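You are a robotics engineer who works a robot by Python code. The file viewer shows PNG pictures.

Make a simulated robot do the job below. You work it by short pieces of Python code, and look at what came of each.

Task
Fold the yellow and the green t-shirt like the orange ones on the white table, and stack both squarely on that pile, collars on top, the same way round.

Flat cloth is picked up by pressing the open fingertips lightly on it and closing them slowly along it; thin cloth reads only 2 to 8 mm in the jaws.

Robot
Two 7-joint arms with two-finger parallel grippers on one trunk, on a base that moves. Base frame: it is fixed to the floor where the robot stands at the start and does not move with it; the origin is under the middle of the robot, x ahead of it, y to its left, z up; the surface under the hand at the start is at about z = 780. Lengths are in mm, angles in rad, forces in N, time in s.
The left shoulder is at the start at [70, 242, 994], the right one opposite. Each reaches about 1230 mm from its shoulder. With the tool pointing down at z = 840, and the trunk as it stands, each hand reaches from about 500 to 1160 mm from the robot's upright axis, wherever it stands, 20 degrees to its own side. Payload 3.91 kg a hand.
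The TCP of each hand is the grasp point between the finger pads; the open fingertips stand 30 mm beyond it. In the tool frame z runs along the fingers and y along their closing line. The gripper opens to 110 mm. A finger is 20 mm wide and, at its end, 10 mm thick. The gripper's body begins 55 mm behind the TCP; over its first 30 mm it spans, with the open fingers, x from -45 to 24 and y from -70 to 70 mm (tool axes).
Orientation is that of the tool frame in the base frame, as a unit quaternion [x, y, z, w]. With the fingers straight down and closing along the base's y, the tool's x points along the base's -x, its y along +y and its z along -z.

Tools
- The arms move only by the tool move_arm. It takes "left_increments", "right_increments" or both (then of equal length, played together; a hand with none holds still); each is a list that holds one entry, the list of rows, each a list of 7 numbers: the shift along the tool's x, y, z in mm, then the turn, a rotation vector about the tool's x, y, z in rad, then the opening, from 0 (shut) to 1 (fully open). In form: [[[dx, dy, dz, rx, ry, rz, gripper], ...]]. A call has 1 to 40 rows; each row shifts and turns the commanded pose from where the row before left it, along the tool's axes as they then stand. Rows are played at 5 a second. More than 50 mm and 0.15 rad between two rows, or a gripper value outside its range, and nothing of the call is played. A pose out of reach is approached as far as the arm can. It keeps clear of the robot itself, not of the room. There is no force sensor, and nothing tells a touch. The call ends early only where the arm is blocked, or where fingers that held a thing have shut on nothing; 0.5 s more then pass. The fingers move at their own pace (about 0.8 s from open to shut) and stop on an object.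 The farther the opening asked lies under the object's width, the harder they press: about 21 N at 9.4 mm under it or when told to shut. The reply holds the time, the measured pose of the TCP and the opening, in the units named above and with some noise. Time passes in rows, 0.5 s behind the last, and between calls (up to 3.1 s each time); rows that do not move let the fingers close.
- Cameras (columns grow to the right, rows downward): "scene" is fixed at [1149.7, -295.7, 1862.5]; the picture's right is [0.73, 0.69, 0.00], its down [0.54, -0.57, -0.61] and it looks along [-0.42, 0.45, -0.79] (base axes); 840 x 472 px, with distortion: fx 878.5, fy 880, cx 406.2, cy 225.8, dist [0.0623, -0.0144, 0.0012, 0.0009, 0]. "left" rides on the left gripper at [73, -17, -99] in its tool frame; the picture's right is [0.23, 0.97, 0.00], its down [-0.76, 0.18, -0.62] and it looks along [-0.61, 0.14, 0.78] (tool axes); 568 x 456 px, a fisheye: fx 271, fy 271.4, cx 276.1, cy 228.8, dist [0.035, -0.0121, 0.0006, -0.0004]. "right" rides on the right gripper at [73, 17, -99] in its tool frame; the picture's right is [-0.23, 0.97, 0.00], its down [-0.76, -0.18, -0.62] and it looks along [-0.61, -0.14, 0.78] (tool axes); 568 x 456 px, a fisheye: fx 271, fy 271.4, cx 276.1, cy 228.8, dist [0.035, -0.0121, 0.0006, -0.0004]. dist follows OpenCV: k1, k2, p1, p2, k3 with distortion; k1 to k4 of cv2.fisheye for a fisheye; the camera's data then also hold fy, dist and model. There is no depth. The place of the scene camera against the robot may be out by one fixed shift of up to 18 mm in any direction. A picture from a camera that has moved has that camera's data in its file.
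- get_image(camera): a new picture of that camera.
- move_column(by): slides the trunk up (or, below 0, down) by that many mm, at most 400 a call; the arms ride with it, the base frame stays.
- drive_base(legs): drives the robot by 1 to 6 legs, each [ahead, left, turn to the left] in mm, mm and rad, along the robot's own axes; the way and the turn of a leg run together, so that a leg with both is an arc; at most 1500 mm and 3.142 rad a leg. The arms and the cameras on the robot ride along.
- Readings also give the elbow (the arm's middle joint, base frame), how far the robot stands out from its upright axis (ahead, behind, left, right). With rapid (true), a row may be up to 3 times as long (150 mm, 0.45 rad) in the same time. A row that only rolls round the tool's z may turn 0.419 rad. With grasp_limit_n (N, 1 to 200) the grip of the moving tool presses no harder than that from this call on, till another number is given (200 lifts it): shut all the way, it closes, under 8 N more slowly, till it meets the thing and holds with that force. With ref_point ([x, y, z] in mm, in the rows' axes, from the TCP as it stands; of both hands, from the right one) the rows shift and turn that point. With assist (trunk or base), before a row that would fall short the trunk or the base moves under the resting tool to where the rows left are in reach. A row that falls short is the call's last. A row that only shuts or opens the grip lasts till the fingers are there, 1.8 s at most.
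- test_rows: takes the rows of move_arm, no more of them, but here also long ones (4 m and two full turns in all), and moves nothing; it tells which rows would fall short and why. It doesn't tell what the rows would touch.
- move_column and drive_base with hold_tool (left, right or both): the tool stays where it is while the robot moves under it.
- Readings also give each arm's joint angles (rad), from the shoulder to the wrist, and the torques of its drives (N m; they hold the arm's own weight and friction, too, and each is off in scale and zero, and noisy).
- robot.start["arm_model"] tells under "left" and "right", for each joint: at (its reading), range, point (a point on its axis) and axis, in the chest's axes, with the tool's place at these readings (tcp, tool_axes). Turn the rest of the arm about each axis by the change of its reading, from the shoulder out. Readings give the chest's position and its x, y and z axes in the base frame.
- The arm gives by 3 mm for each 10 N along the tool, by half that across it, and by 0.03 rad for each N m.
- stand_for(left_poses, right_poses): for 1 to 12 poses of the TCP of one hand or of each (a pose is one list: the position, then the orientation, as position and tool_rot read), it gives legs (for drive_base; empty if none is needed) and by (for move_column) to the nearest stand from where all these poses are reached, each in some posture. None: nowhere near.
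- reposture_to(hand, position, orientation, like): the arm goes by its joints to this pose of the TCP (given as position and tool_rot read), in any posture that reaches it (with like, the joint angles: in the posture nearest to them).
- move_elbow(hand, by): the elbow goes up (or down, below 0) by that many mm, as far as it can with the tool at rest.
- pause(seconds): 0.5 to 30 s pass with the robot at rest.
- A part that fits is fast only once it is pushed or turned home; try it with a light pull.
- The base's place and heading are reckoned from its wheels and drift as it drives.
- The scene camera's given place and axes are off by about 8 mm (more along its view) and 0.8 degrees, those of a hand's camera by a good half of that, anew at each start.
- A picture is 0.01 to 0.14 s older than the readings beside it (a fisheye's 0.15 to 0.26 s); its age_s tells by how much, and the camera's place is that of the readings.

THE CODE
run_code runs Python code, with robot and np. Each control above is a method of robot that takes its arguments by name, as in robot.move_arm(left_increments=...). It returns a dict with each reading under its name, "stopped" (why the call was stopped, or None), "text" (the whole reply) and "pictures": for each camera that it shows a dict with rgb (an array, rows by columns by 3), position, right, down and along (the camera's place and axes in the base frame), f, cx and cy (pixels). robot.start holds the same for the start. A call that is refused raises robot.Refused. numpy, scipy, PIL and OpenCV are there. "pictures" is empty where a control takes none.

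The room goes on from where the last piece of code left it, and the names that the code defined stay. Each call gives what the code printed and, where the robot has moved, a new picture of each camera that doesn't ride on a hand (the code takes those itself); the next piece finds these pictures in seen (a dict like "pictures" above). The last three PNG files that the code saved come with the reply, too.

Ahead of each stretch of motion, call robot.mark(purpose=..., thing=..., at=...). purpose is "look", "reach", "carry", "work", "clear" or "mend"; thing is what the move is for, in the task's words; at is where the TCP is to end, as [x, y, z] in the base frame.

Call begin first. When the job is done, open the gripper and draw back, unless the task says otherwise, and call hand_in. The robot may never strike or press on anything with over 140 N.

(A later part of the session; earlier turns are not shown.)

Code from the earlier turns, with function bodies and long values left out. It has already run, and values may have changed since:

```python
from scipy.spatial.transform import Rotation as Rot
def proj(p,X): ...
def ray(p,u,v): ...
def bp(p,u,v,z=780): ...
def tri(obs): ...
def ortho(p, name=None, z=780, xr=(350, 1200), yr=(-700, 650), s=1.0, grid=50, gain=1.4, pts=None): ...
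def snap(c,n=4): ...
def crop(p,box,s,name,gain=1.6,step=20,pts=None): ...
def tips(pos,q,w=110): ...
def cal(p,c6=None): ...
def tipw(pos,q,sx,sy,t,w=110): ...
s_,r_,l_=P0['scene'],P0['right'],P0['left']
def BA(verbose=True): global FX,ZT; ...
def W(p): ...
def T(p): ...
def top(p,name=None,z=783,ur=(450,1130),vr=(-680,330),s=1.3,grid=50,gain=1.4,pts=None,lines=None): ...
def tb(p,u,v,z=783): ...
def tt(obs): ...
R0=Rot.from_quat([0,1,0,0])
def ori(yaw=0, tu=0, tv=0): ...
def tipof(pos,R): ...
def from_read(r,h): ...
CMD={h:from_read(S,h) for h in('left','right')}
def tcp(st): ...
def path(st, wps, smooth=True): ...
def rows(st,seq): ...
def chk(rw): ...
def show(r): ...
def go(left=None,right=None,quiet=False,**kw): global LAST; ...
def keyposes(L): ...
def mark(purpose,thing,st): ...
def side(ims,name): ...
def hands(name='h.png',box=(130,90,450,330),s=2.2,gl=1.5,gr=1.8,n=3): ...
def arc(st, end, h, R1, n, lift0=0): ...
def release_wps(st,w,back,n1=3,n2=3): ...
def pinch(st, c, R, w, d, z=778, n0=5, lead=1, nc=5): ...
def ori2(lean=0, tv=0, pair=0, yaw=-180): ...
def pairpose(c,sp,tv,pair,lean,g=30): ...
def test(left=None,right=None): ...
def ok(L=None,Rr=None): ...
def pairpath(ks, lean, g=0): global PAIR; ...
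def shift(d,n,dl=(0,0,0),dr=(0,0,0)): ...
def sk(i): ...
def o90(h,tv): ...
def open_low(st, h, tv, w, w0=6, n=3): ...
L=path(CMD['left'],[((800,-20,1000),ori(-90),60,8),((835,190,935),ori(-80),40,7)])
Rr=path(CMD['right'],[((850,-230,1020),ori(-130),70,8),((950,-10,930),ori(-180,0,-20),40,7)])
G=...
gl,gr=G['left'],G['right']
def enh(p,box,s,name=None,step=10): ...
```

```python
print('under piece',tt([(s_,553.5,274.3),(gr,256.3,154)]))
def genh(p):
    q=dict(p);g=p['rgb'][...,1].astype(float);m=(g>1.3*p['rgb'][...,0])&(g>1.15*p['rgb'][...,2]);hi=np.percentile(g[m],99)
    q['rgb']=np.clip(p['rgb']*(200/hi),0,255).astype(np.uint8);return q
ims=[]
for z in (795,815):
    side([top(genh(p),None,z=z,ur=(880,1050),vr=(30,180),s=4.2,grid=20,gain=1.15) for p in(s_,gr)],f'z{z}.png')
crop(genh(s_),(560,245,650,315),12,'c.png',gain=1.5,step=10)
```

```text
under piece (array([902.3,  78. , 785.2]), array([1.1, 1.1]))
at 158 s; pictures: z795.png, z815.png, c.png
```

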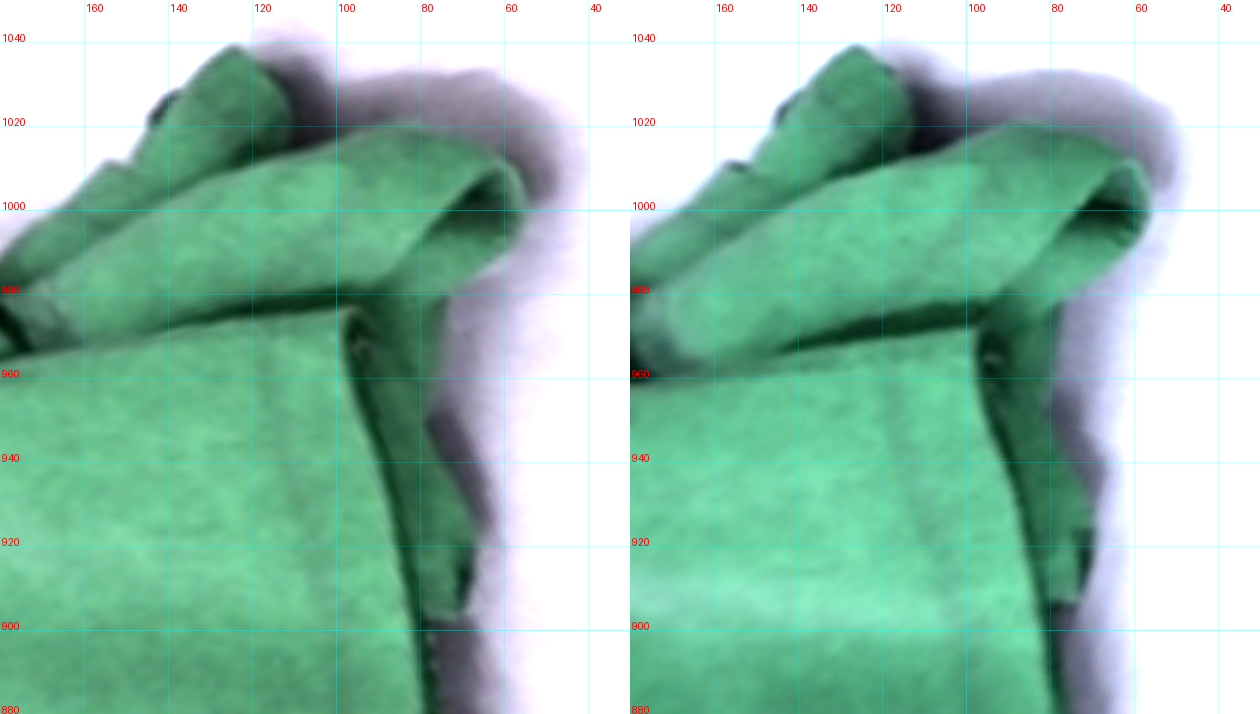

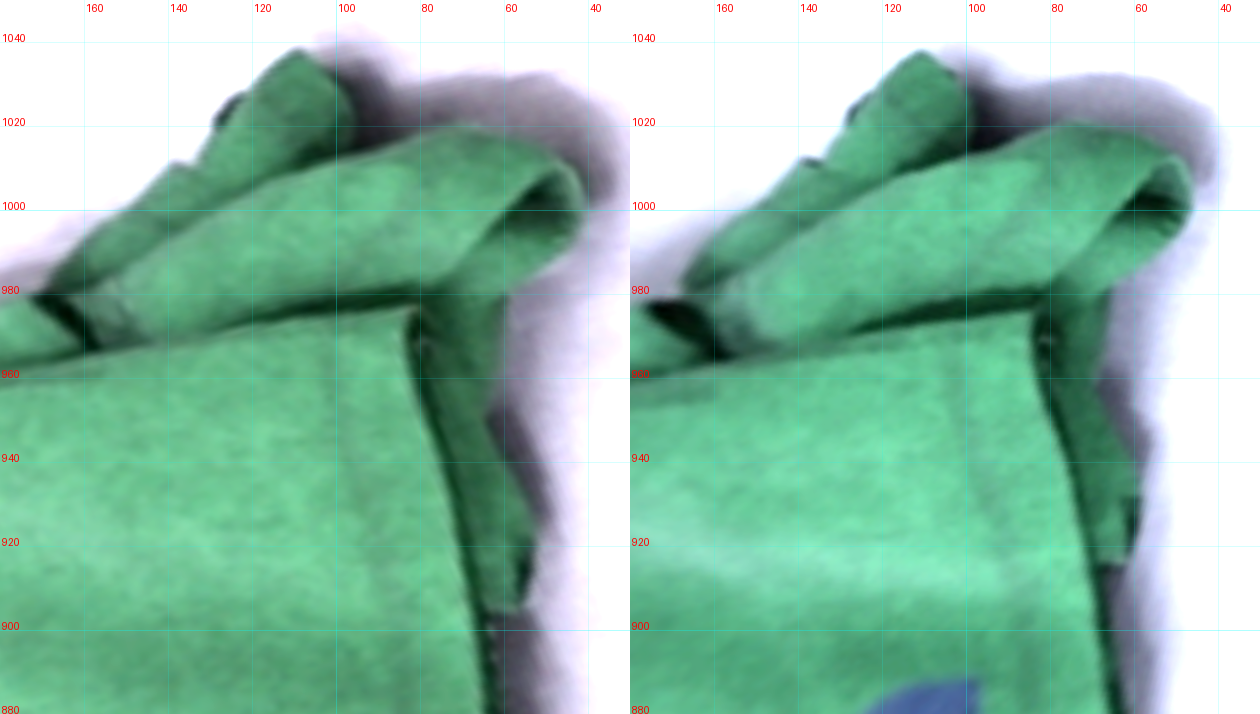

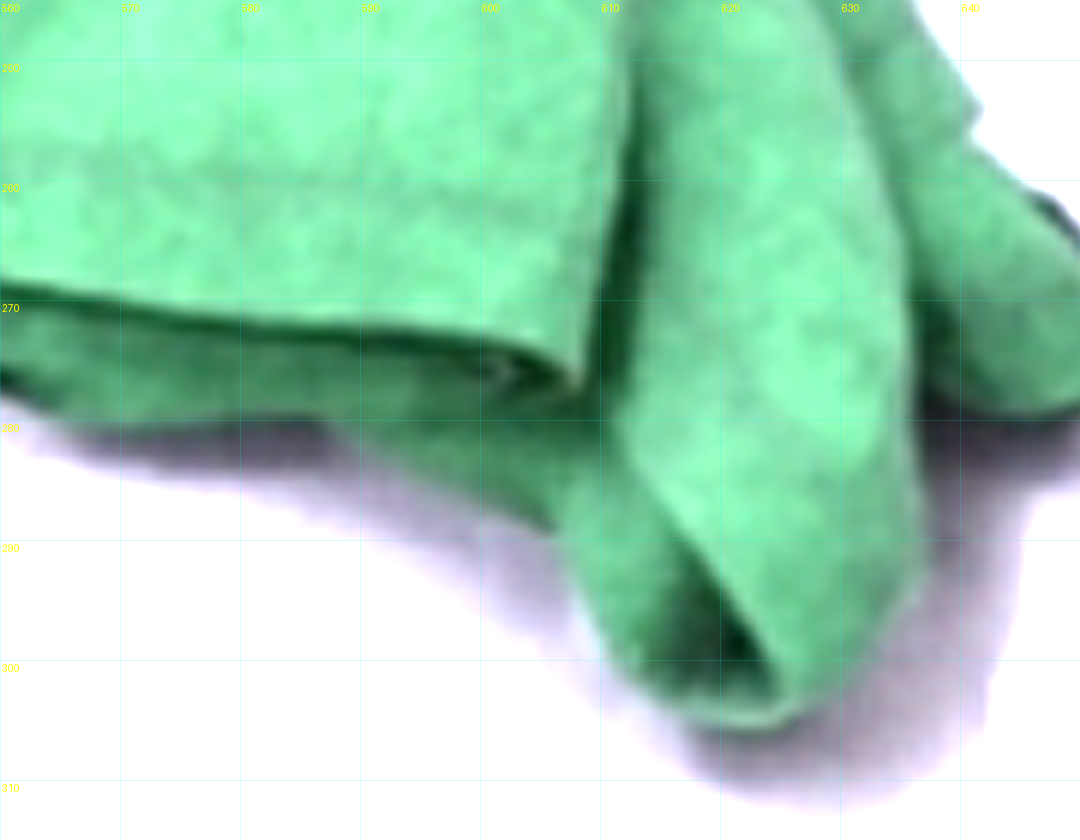

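```python
RH=ori(-180,0,-55)
Rr=path(CMD['right'],[((962,20,860),ori(-180,0,-45),34,4),((962,66,814),RH,34,4)])
if ok(None,Rr):
    go(None,Rr)
    G={c:snap(c,4) for c in['right']}
    crop(G['right'],(120,60,420,300),4,'b.png',step=20,gain=2.6)
    print(tt([(s_,607.5,277),(gr,222,103.5)]),proj(cal(G['right']),W((975.7,84.4,812.5))))
```

```text
every row is in reach
left tip [833.2 189.3 936.7] err [-1.8 -0.7  1.7] ang 0.008 grip 39.8 
   q [2.26, 1.138, -2.107, 1.831, 1.852, -1.593, -0.431] tq [33.75, -22.11, 19.07, -3.97, -0.28, -0.34, 0.0] elb [ 510.  580. 1141.]
right tip [961.   66.6 816. ] err [-1.   0.6  2. ] ang 0.006 grip 33.9 
   q [1.632, -0.094, -1.808, 0.855, -0.431, 1.011, 0.22] tq [56.47, 3.21, 11.63, -4.1, 0.2, 0.07, -0.04] elb [ 514. -354. 1017.]
t 160.3 stopped None
(array([975.9,  83.4, 813.3]), array([1.2, 1.2])) [257.531 151.595]
at 160 s; pictures: scene, b.png
```

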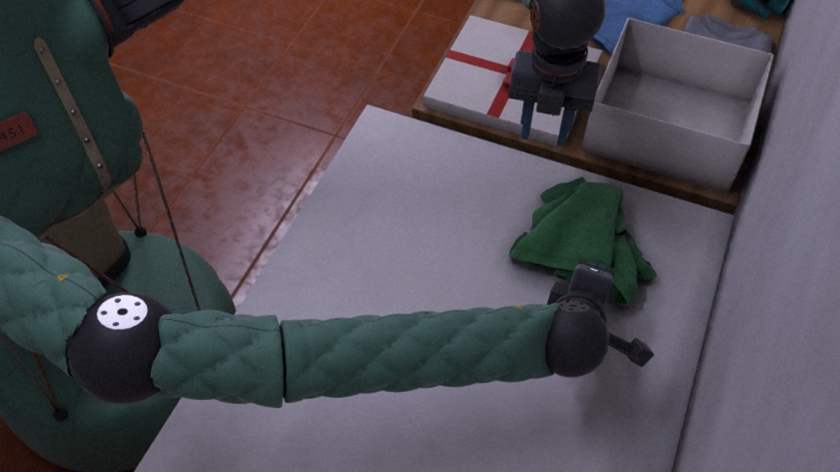

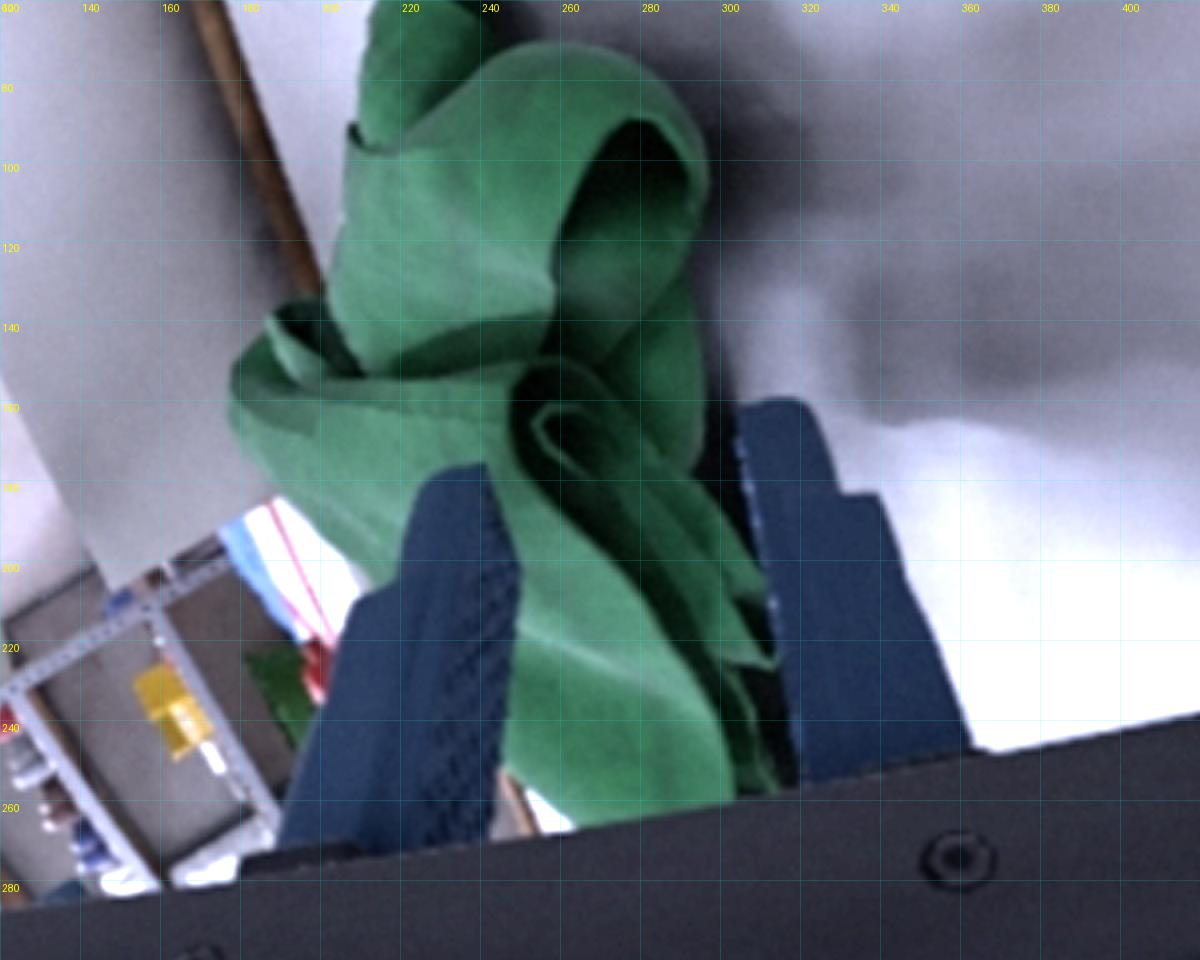

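```python
g2=snap('right',10)
crop(g2,(230,130,330,270),8,'a.png',step=10,gain=3.4)
print(tt([(s_,553.5,274.3),(gr,256.3,154),(g2,313,226)]))
for q in[(902,78,785),(922,67,795),(922,75,785),(950,78,795),(950,88,782),(978,76,795),(978,85,782),(831,85,781),(930,75,815),(900,66,815)]:print(q,proj(cal(g2),W(q)).round(0))
```

```text
(array([903. ,  78.3, 786.4]), array([2. , 0.8, 2. ]))
(902, 78, 785) [317. 228.]
(922, 67, 795) [313. 219.]
(922, 75, 785) [316. 208.]
(950, 78, 795) [295. 179.]
(950, 88, 782) [301. 167.]
(978, 76, 795) [288. 139.]
(978, 85, 782) [295. 130.]
(831, 85, 781) [325. 279.]
(930, 75, 815) [280. 220.]
(900, 66, 815) [297. 259.]
at 160 s; pictures: a.png
```

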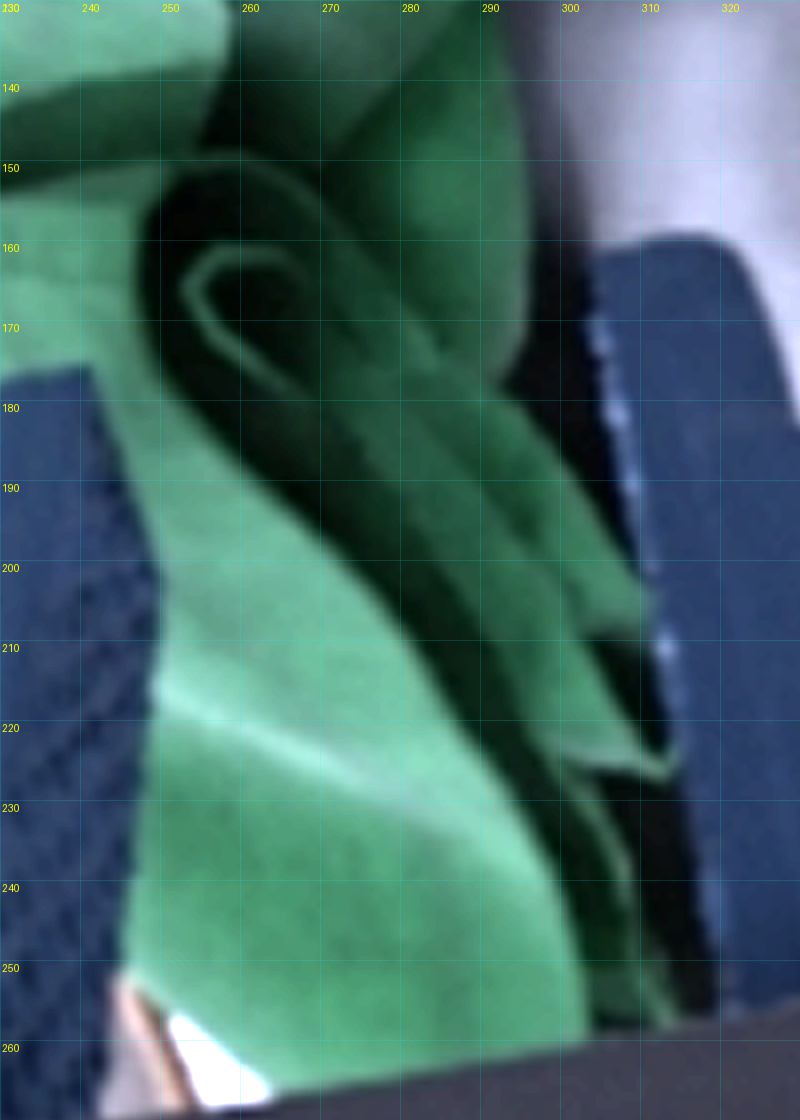

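```python
Rr=path(CMD['right'],[((962,104,812),None,34,4)],smooth=False)
Rr+=path(Rr[-1],[((962,105,814),None,14,2),(None,None,0,1),(None,None,0,1)],smooth=False)
L=path(CMD['left'],[((800,260,1000),ori(-90),50,8)])
go(L,Rr)
g2=snap('right',3);crop(g2,(120,60,420,300),3.5,'b.png',step=0,gain=2.6)
```

```text
left tip [ 798.   259.6 1001.5] err [-2.  -0.4  1.5] ang 0.005 grip 50.8 
   q [2.351, 1.262, -2.042, 1.866, 1.855, -1.765, -0.648] tq [28.51, -25.65, 18.62, -4.38, -0.24, -0.34, 0.13] elb [ 465.  626. 1121.]
right tip [961.1 105.6 816.2] err [-0.9  0.6  2.2] ang 0.005 grip 7.3 
   q [1.63, -0.154, -1.819, 0.81, -0.41, 1.004, 0.229] tq [56.53, 2.98, 12.77, -4.32, 0.21, 0.09, -0.26] elb [ 520. -322. 1017.]
t 162.7 stopped None
at 163 s; pictures: scene, b.png
```

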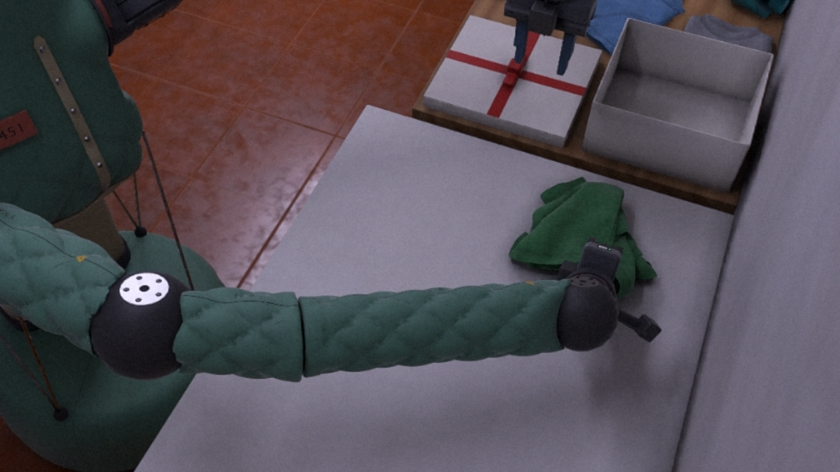

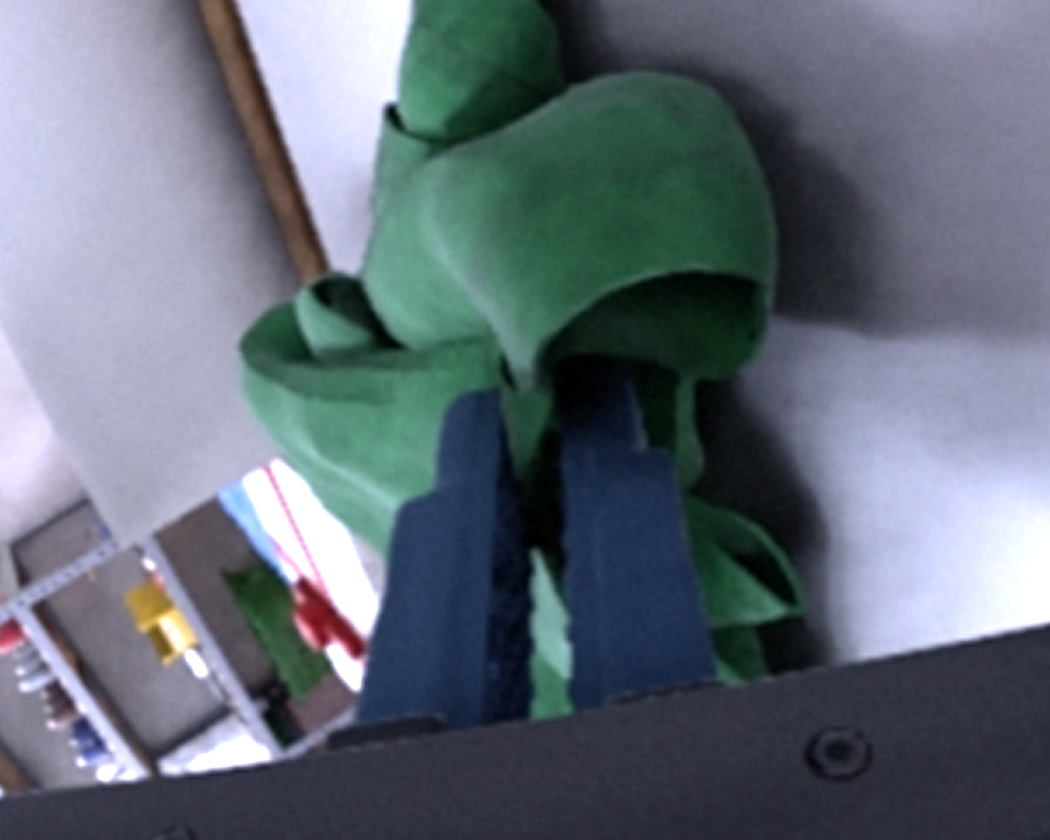

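```python
Rr=path(CMD['right'],[((945,85,860),ori(-180,0,-48),0,3),((900,30,960),ori(-170,0,-30),0,5)])
if ok(None,Rr):
    mark('work','green t-shirt',Rr[-1])
    go(None,Rr)
    G={c:snap(c,4) for c in['left','right','scene']}
    crop(G['left'],(200,60,520,330),3.6,'a.png',step=20,gain=2.3);crop(G['right'],(60,20,420,320),3.4,'b.png',step=20,gain=2.6)
    crop(G['scene'],(440,130,700,350),4.5,'c.png',step=20,gain=2.2)
```

```text
every row is in reach
left tip [ 797.8  259.5 1001.7] err [-2.2 -0.5  1.7] ang 0.005 grip 50.8 
   q [2.381, 1.257, -2.077, 1.862, 1.864, -1.756, -0.651] tq [27.44, -27.58, 18.49, -4.73, -0.26, -0.28, -0.01] elb [ 463.  626. 1124.]
right tip [897.9  29.7 962. ] err [-2.1 -0.3  2. ] ang 0.002 grip 6.8 
   q [1.995, -0.059, -1.958, 1.061, -0.552, 1.145, 0.351] tq [53.79, 8.61, 12.58, -10.89, 0.16, 0.02, -0.17] elb [ 471. -360. 1202.]
t 164.8 stopped None
at 165 s; pictures: scene, a.png, b.png, c.png
```

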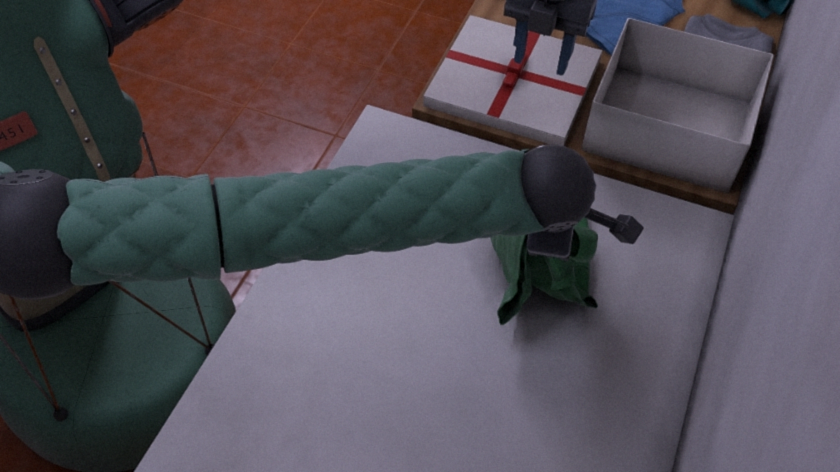

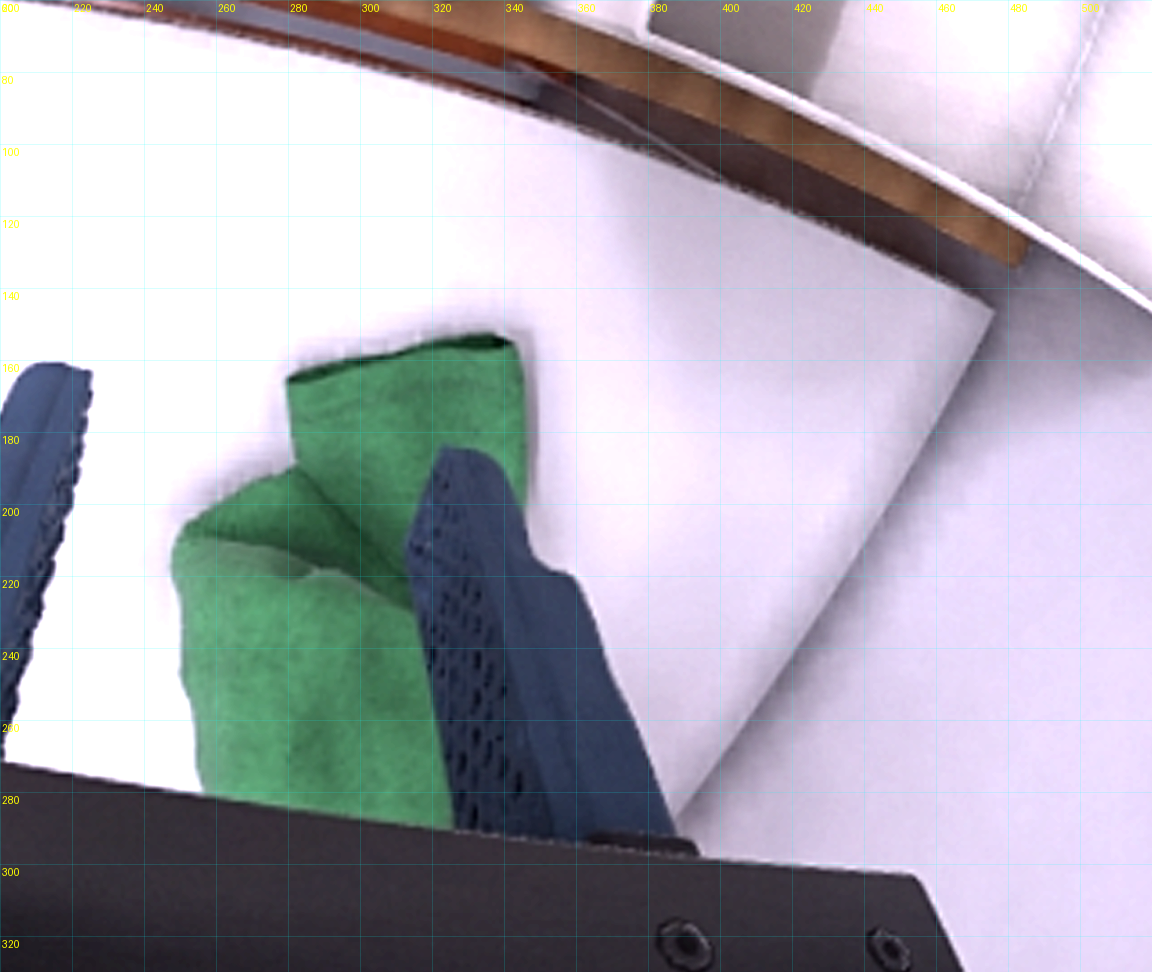

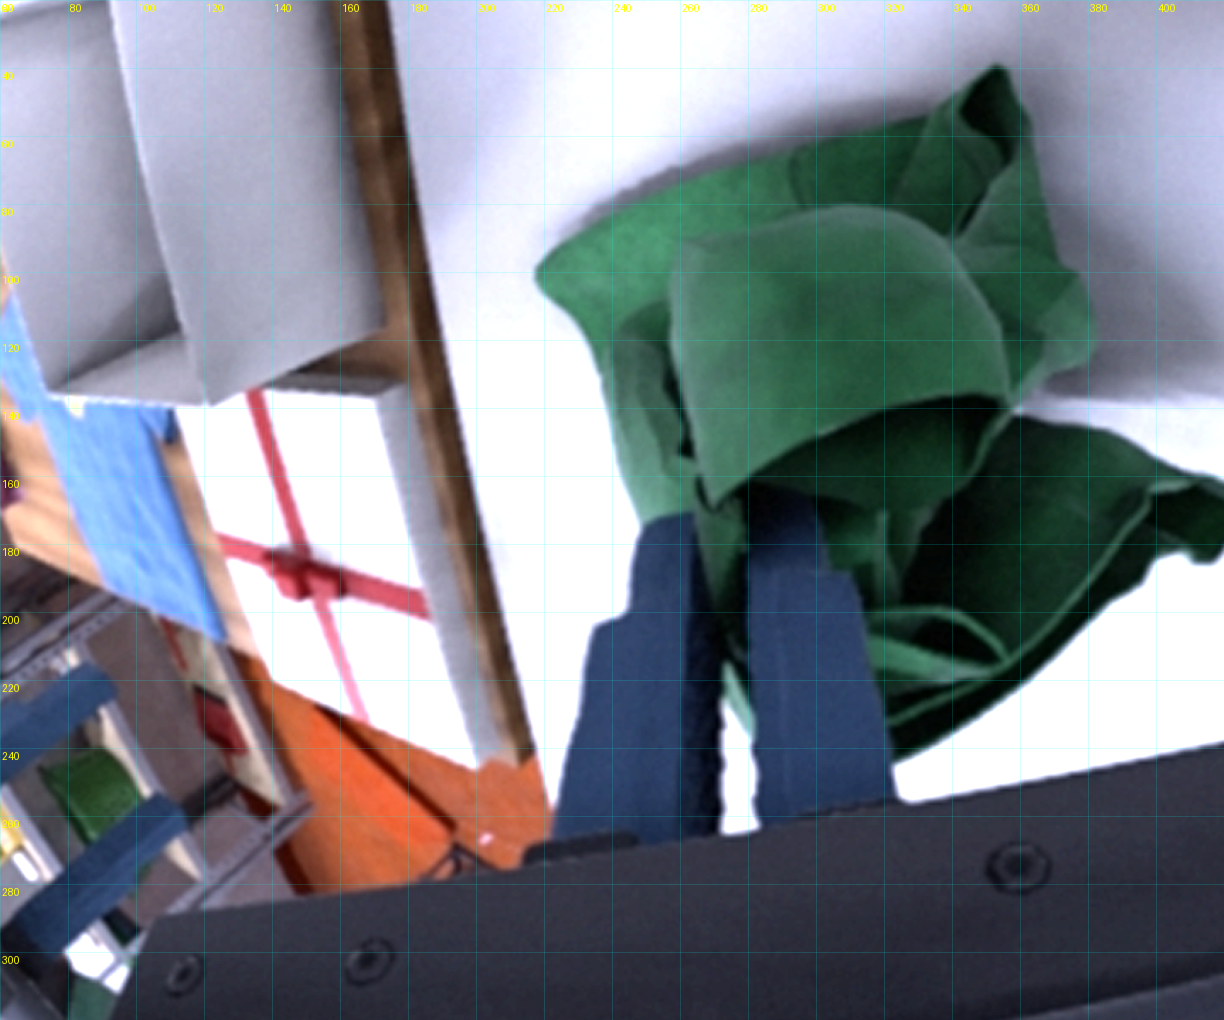

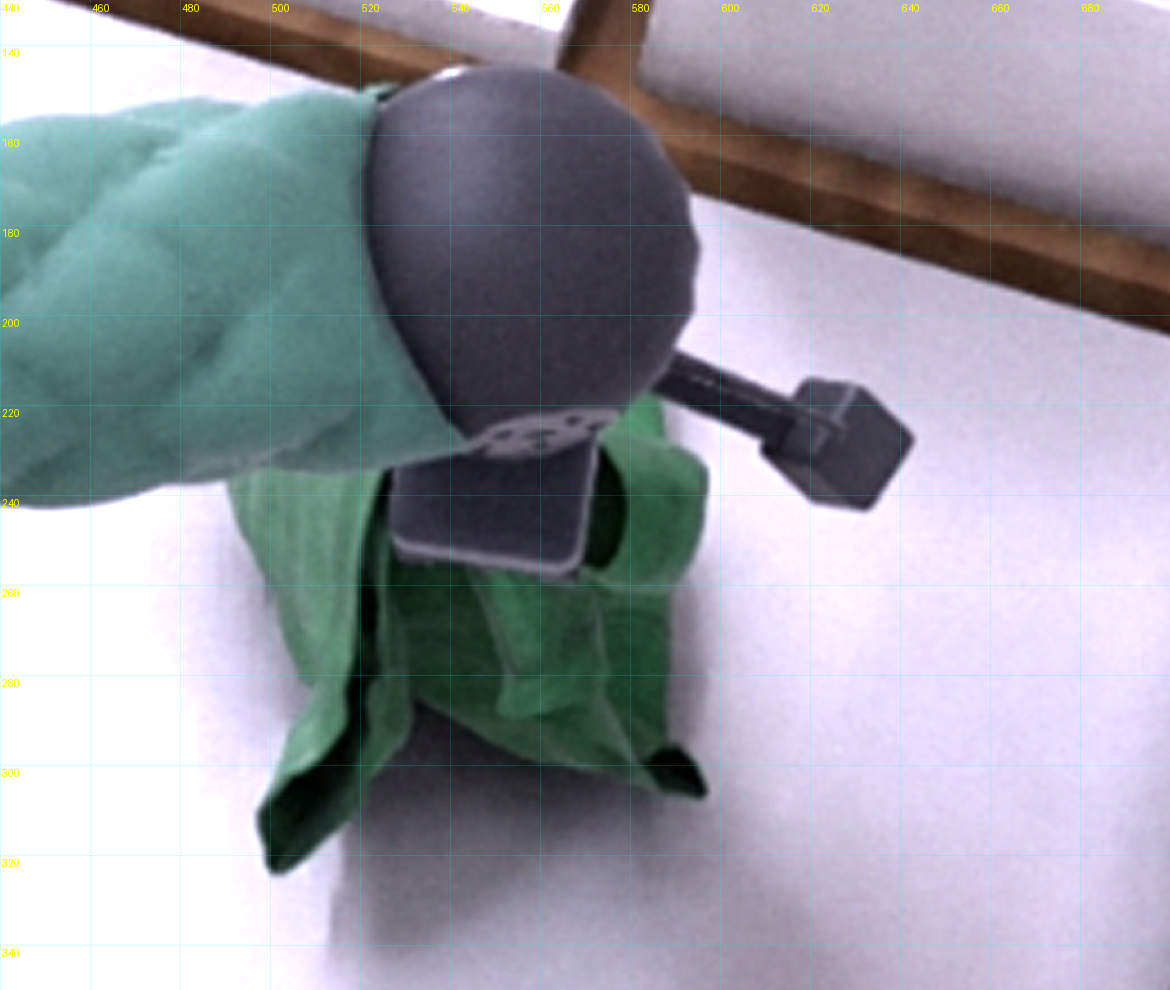

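```python
crop(G['right'],(300,110,480,260),6,'b.png',step=10,gain=2.6)
crop(G['scene'],(480,230,560,335),9,'c.png',step=10,gain=2.4)
for z in(785,800,820,840): 
    q=tb(G['scene'],501.5,324,z);print(q,proj(cal(G['right']),W(q)))
```

```text
[860.621 -32.105 785.   ] [408.47  155.442]
[862.504 -41.199 800.   ] [415.845 160.813]
[865.014 -53.325 820.   ] [426.803 169.004]
[867.525 -65.45  840.   ] [439.232 178.615]
at 165 s; pictures: b.png, c.png
```

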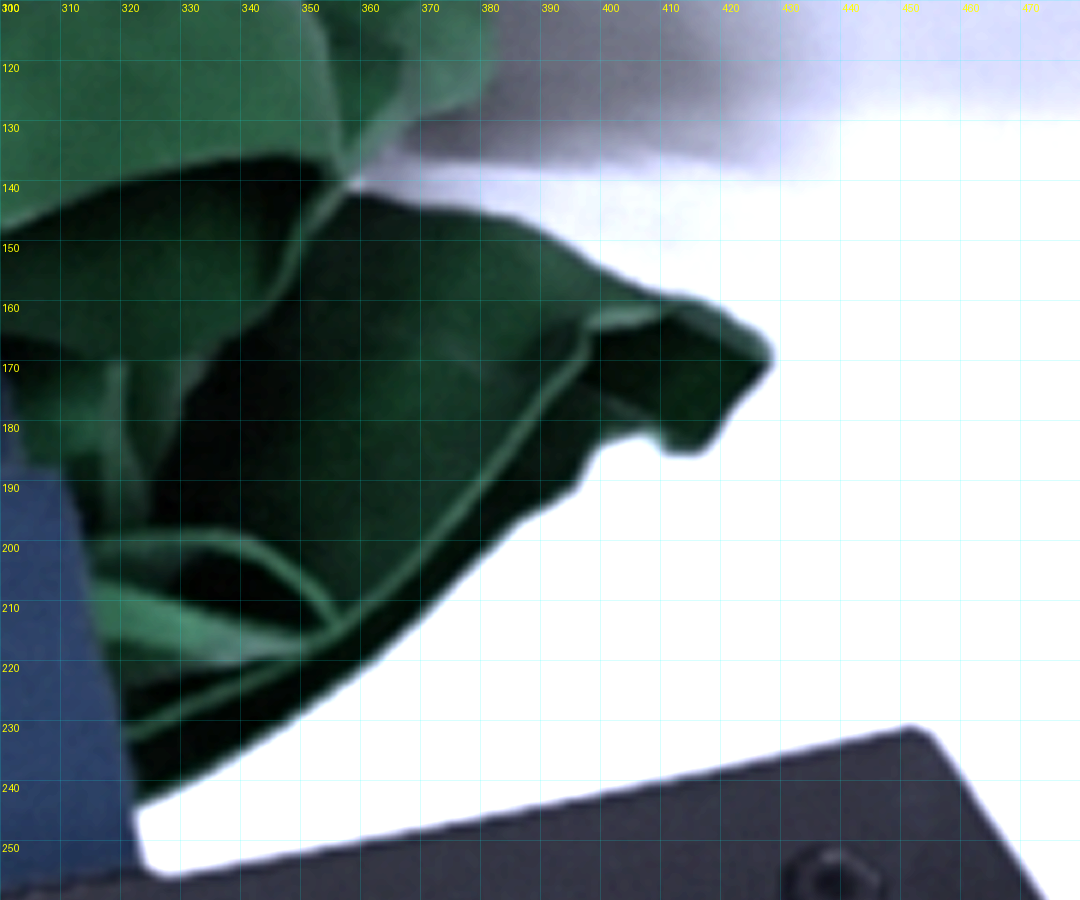

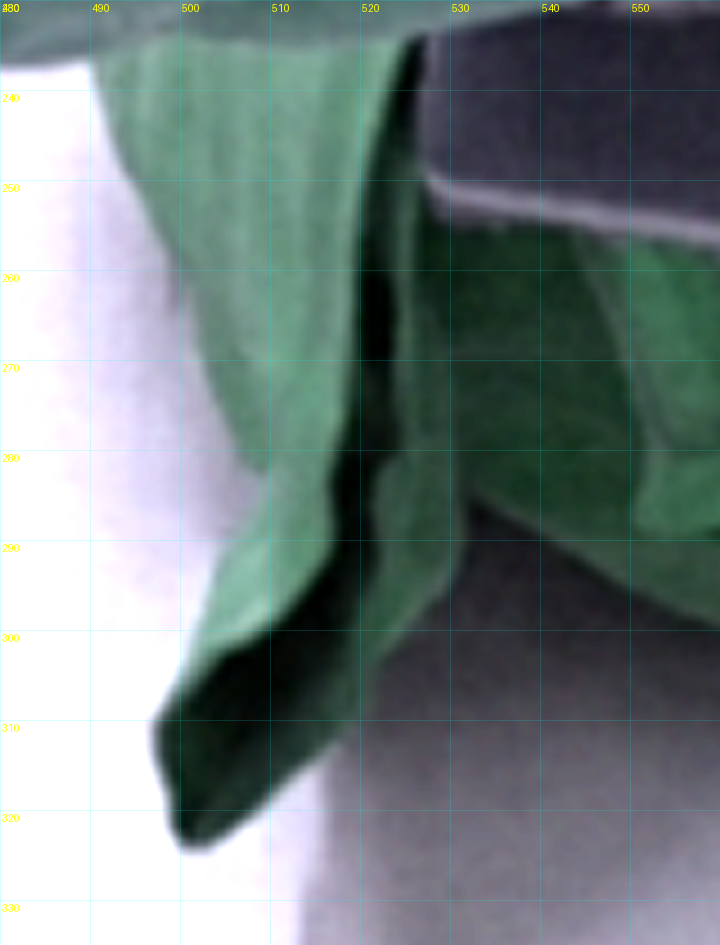

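```python
def aim(az,tilt,flip=False,roll=0):
    # fingers point along azimuth az (deg from +u), tilt from straight down; jaws close sideways; camera below unless flip
    R=Rot.from_euler('z',az,degrees=True)*Rot.from_euler('y',-tilt,degrees=True)*R0
    return R*Rot.from_euler('z',(180 if flip else 0)+roll,degrees=True)
Rr=path(CMD['right'],[((880,0,1080),ori(-205,0,-15),0,6),((865,-30,1170),ori(-245,0,-5),0,6),((860,-40,1185),ori(-280),0,5)])
L=path(CMD['left'],[((700,200,1010),aim(-60,25),50,8),((640,90,1010),aim(-25,55),50,9)])
print(chk(rows(CMD['left'],L)),chk(rows(CMD['right'],Rr)))
if ok(L,Rr):
    robot.mark(purpose='reach',thing='green t-shirt',at=[float(x) for x in W((770,0,1000))])
    go(L,Rr)
    G={c:snap(c,4) for c in['left','right','scene']}
    crop(G['left'],(100,40,460,330),3.4,'a.png',step=20,gain=2.3);crop(G['right'],(100,20,480,320),3.2,'b.png',step=20,gain=2.4)
    crop(G['scene'],(380,60,680,360),3.6,'c.png',step=20,gain=2.2)
```

```text
(np.float64(16.2), np.float64(0.089)) (np.float64(23.4), np.float64(0.123))
left hand would fall short: row 16, 17 (row 16: joint 4 at its end (1 is at the shoulder); short by 15.0 mm and 0.087 rad; the last pose is in reach with the trunk moved by -100.0 mm; with assist the robot looks for a place from which the rows are in reach)
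at 165 s; pictures: scene
```

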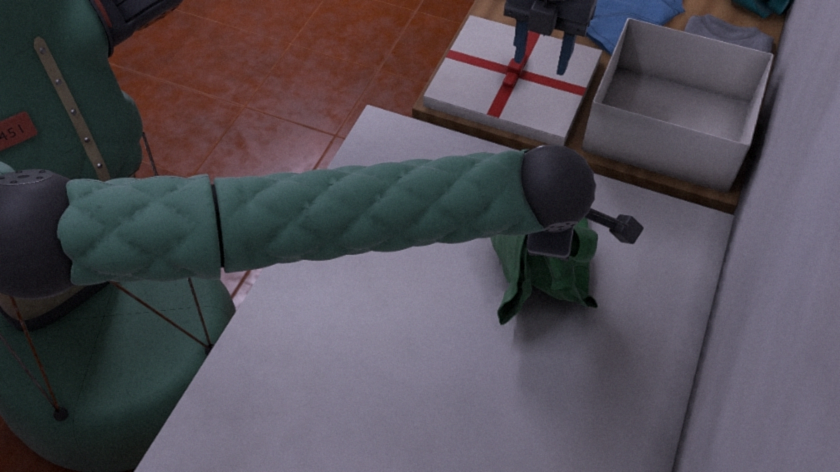

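```python
Rr=path(CMD['right'],[((895,0,1080),ori(-205,0,-15),0,6),((890,-40,1170),ori(-250,0,-5),0,6),((890,-60,1185),ori(-290),0,5)])
L=path(CMD['left'],[((760,200,1010),aim(-65,25),50,8),((715,90,1010),aim(-40,55),50,9)])
print(chk(rows(CMD['left'],L)),chk(rows(CMD['right'],Rr)))
if ok(L,Rr):
    robot.mark(purpose='reach',thing='green t-shirt',at=[float(x) for x in W((800,-10,1000))])
    go(L,Rr)
    G={c:snap(c,4) for c in['left','right','scene']}
    crop(G['left'],(100,40,460,330),3.4,'a.png',step=20,gain=2.3);crop(G['right'],(100,20,480,320),3.2,'b.png',step=20,gain=2.4)
    crop(G['scene'],(380,60,680,360),3.6,'c.png',step=20,gain=2.2)
```

```text
(np.float64(15.9), np.float64(0.077)) (np.float64(23.0), np.float64(0.141))
every row is in reach
left tip [ 712.7   89.9 1010.4] err [-2.3 -0.1  0.4] ang 0.001 grip 50.8 
   q [2.334, 1.436, -1.99, 2.414, 1.251, -0.967, 0.789] tq [19.11, -23.44, 16.22, -4.73, -0.68, 0.24, 0.05] elb [ 413.  673. 1056.]
right tip [ 888.8  -59.8 1187.3] err [-1.2  0.2  2.3] ang 0.002 grip 6.2 
   q [2.272, -0.236, -2.152, 0.677, -0.6, 1.709, 2.34] tq [47.23, 17.17, 5.31, -14.2, -0.26, 0.23, -0.35] elb [ 420. -245. 1313.]
t 170.0 stopped None
at 171 s; pictures: scene, a.png, b.png, c.png
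```

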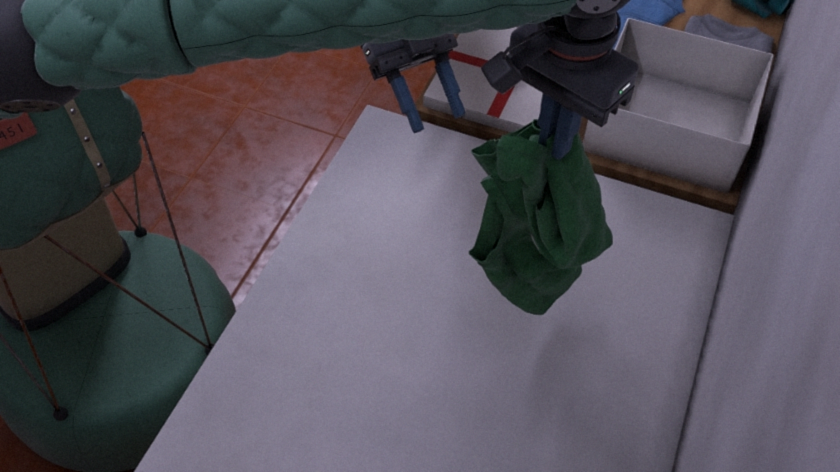

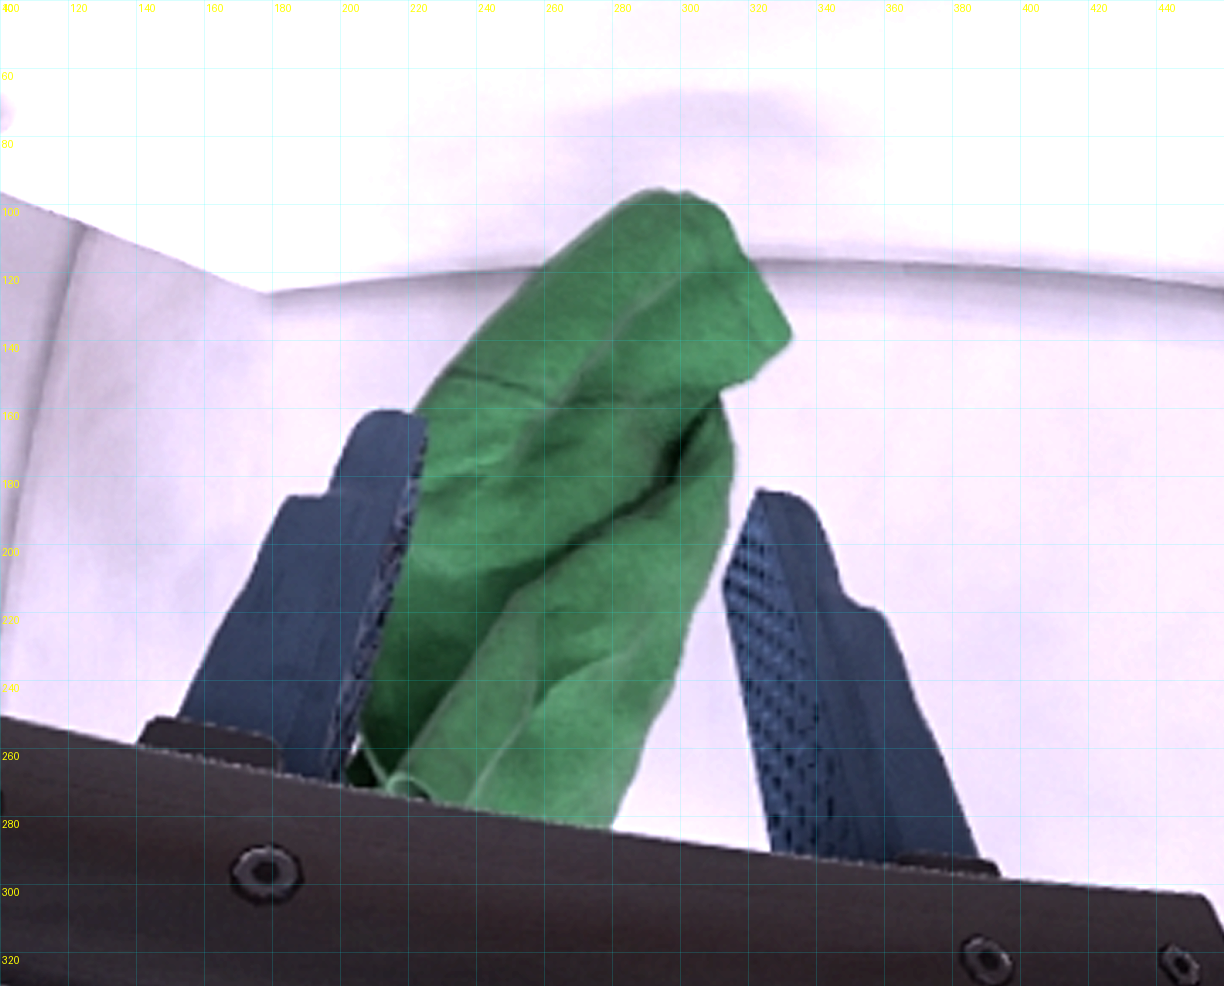

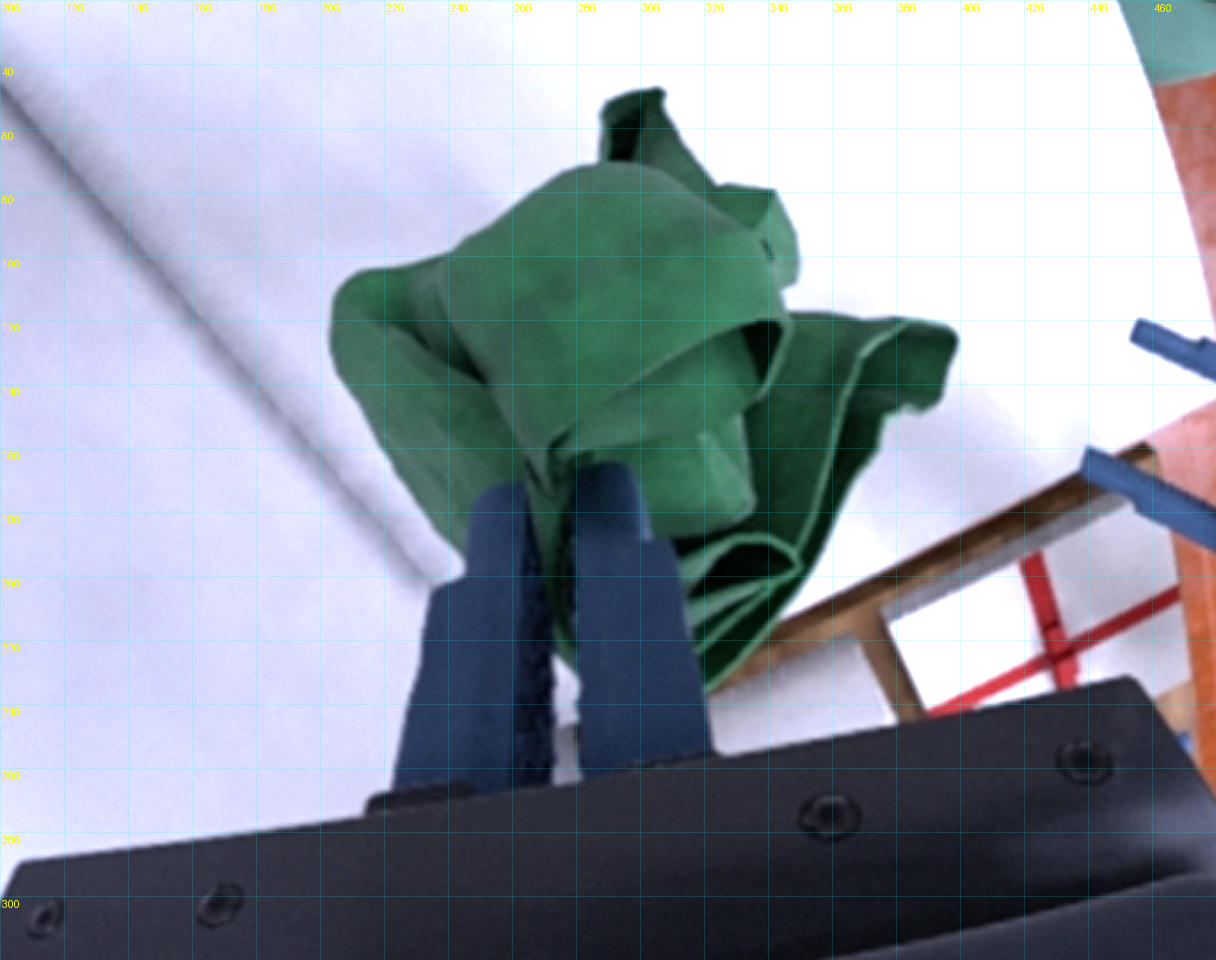

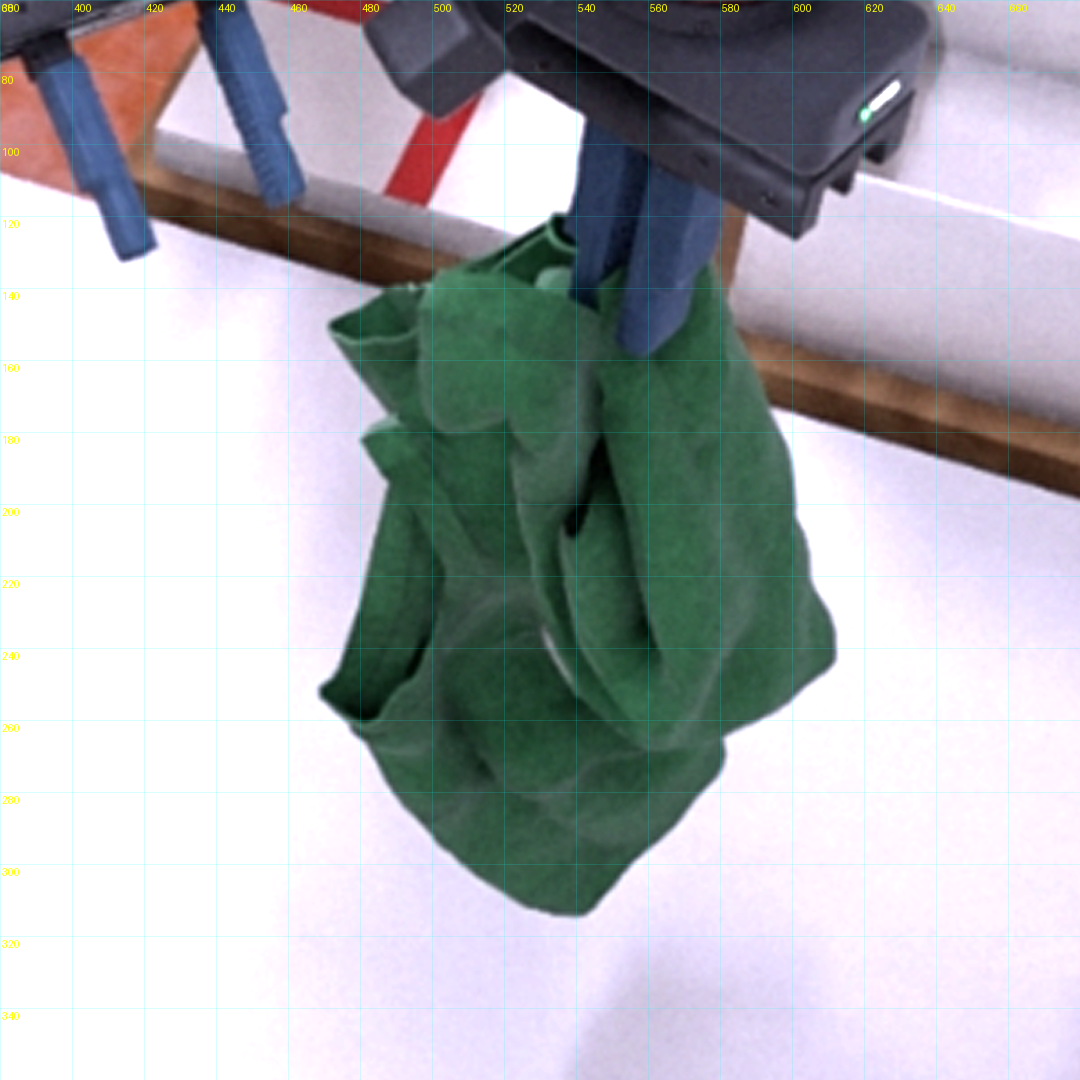

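```python
gs,gr,gl=G['scene'],G['right'],G['left']
def epi(p,uv,q,zs): 
    for z in zs:
        X=tb(p,*uv,z);print(uv,X.round(0),[proj(cal(k),W(X)).round(0) for k in q])
Hb=tt([(gs,471.5,150.5),(gr,399,126)]);print(Hb,proj(cal(gl),W(Hb[0])))
epi(gs,(489,176),[gr,gl],[980,1000,1020,1040,1060])
epi(gs,(481,155),[gr,gl],[1040,1060,1080])
epi(gs,(490,140),[gr,gl],[1040,1060,1080])
crop(gs,(460,110,550,200),10,'c.png',step=10,gain=2.6);crop(gr,(320,100,420,220),8,'b.png',step=10,gain=2.8)
```

```text
(array([ 787.8,   -3.5, 1083.4]), array([0.4, 0.4])) [218.912 268.04 ]
(489, 176) [797.  54. 980.] [array([378., 141.]), array([295., 169.])]
(489, 176) [ 801.   38. 1000.] [array([375., 138.]), array([278., 190.])]
(489, 176) [ 806.   21. 1020.] [array([372., 134.]), array([261., 210.])]
(489, 176) [ 811.    4. 1040.] [array([368., 129.]), array([247., 227.])]
(489, 176) [ 815.  -13. 1060.] [array([363., 123.]), array([234., 243.])]
(481, 155) [ 790.   32. 1040.] [array([393., 141.]), array([257., 231.])]
(481, 155) [ 795.   15. 1060.] [array([390., 137.]), array([242., 249.])]
(481, 155) [ 800.   -3. 1080.] [array([387., 131.]), array([228., 264.])]
(490, 140) [ 792.   60. 1040.] [array([399., 161.]), array([285., 238.])]
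(490, 140) [ 797.   42. 1060.] [array([397., 158.]), array([266., 256.])]
(490, 140) [ 802.   24. 1080.] [array([394., 154.]), array([250., 271.])]
at 171 s; pictures: c.png, b.png
```

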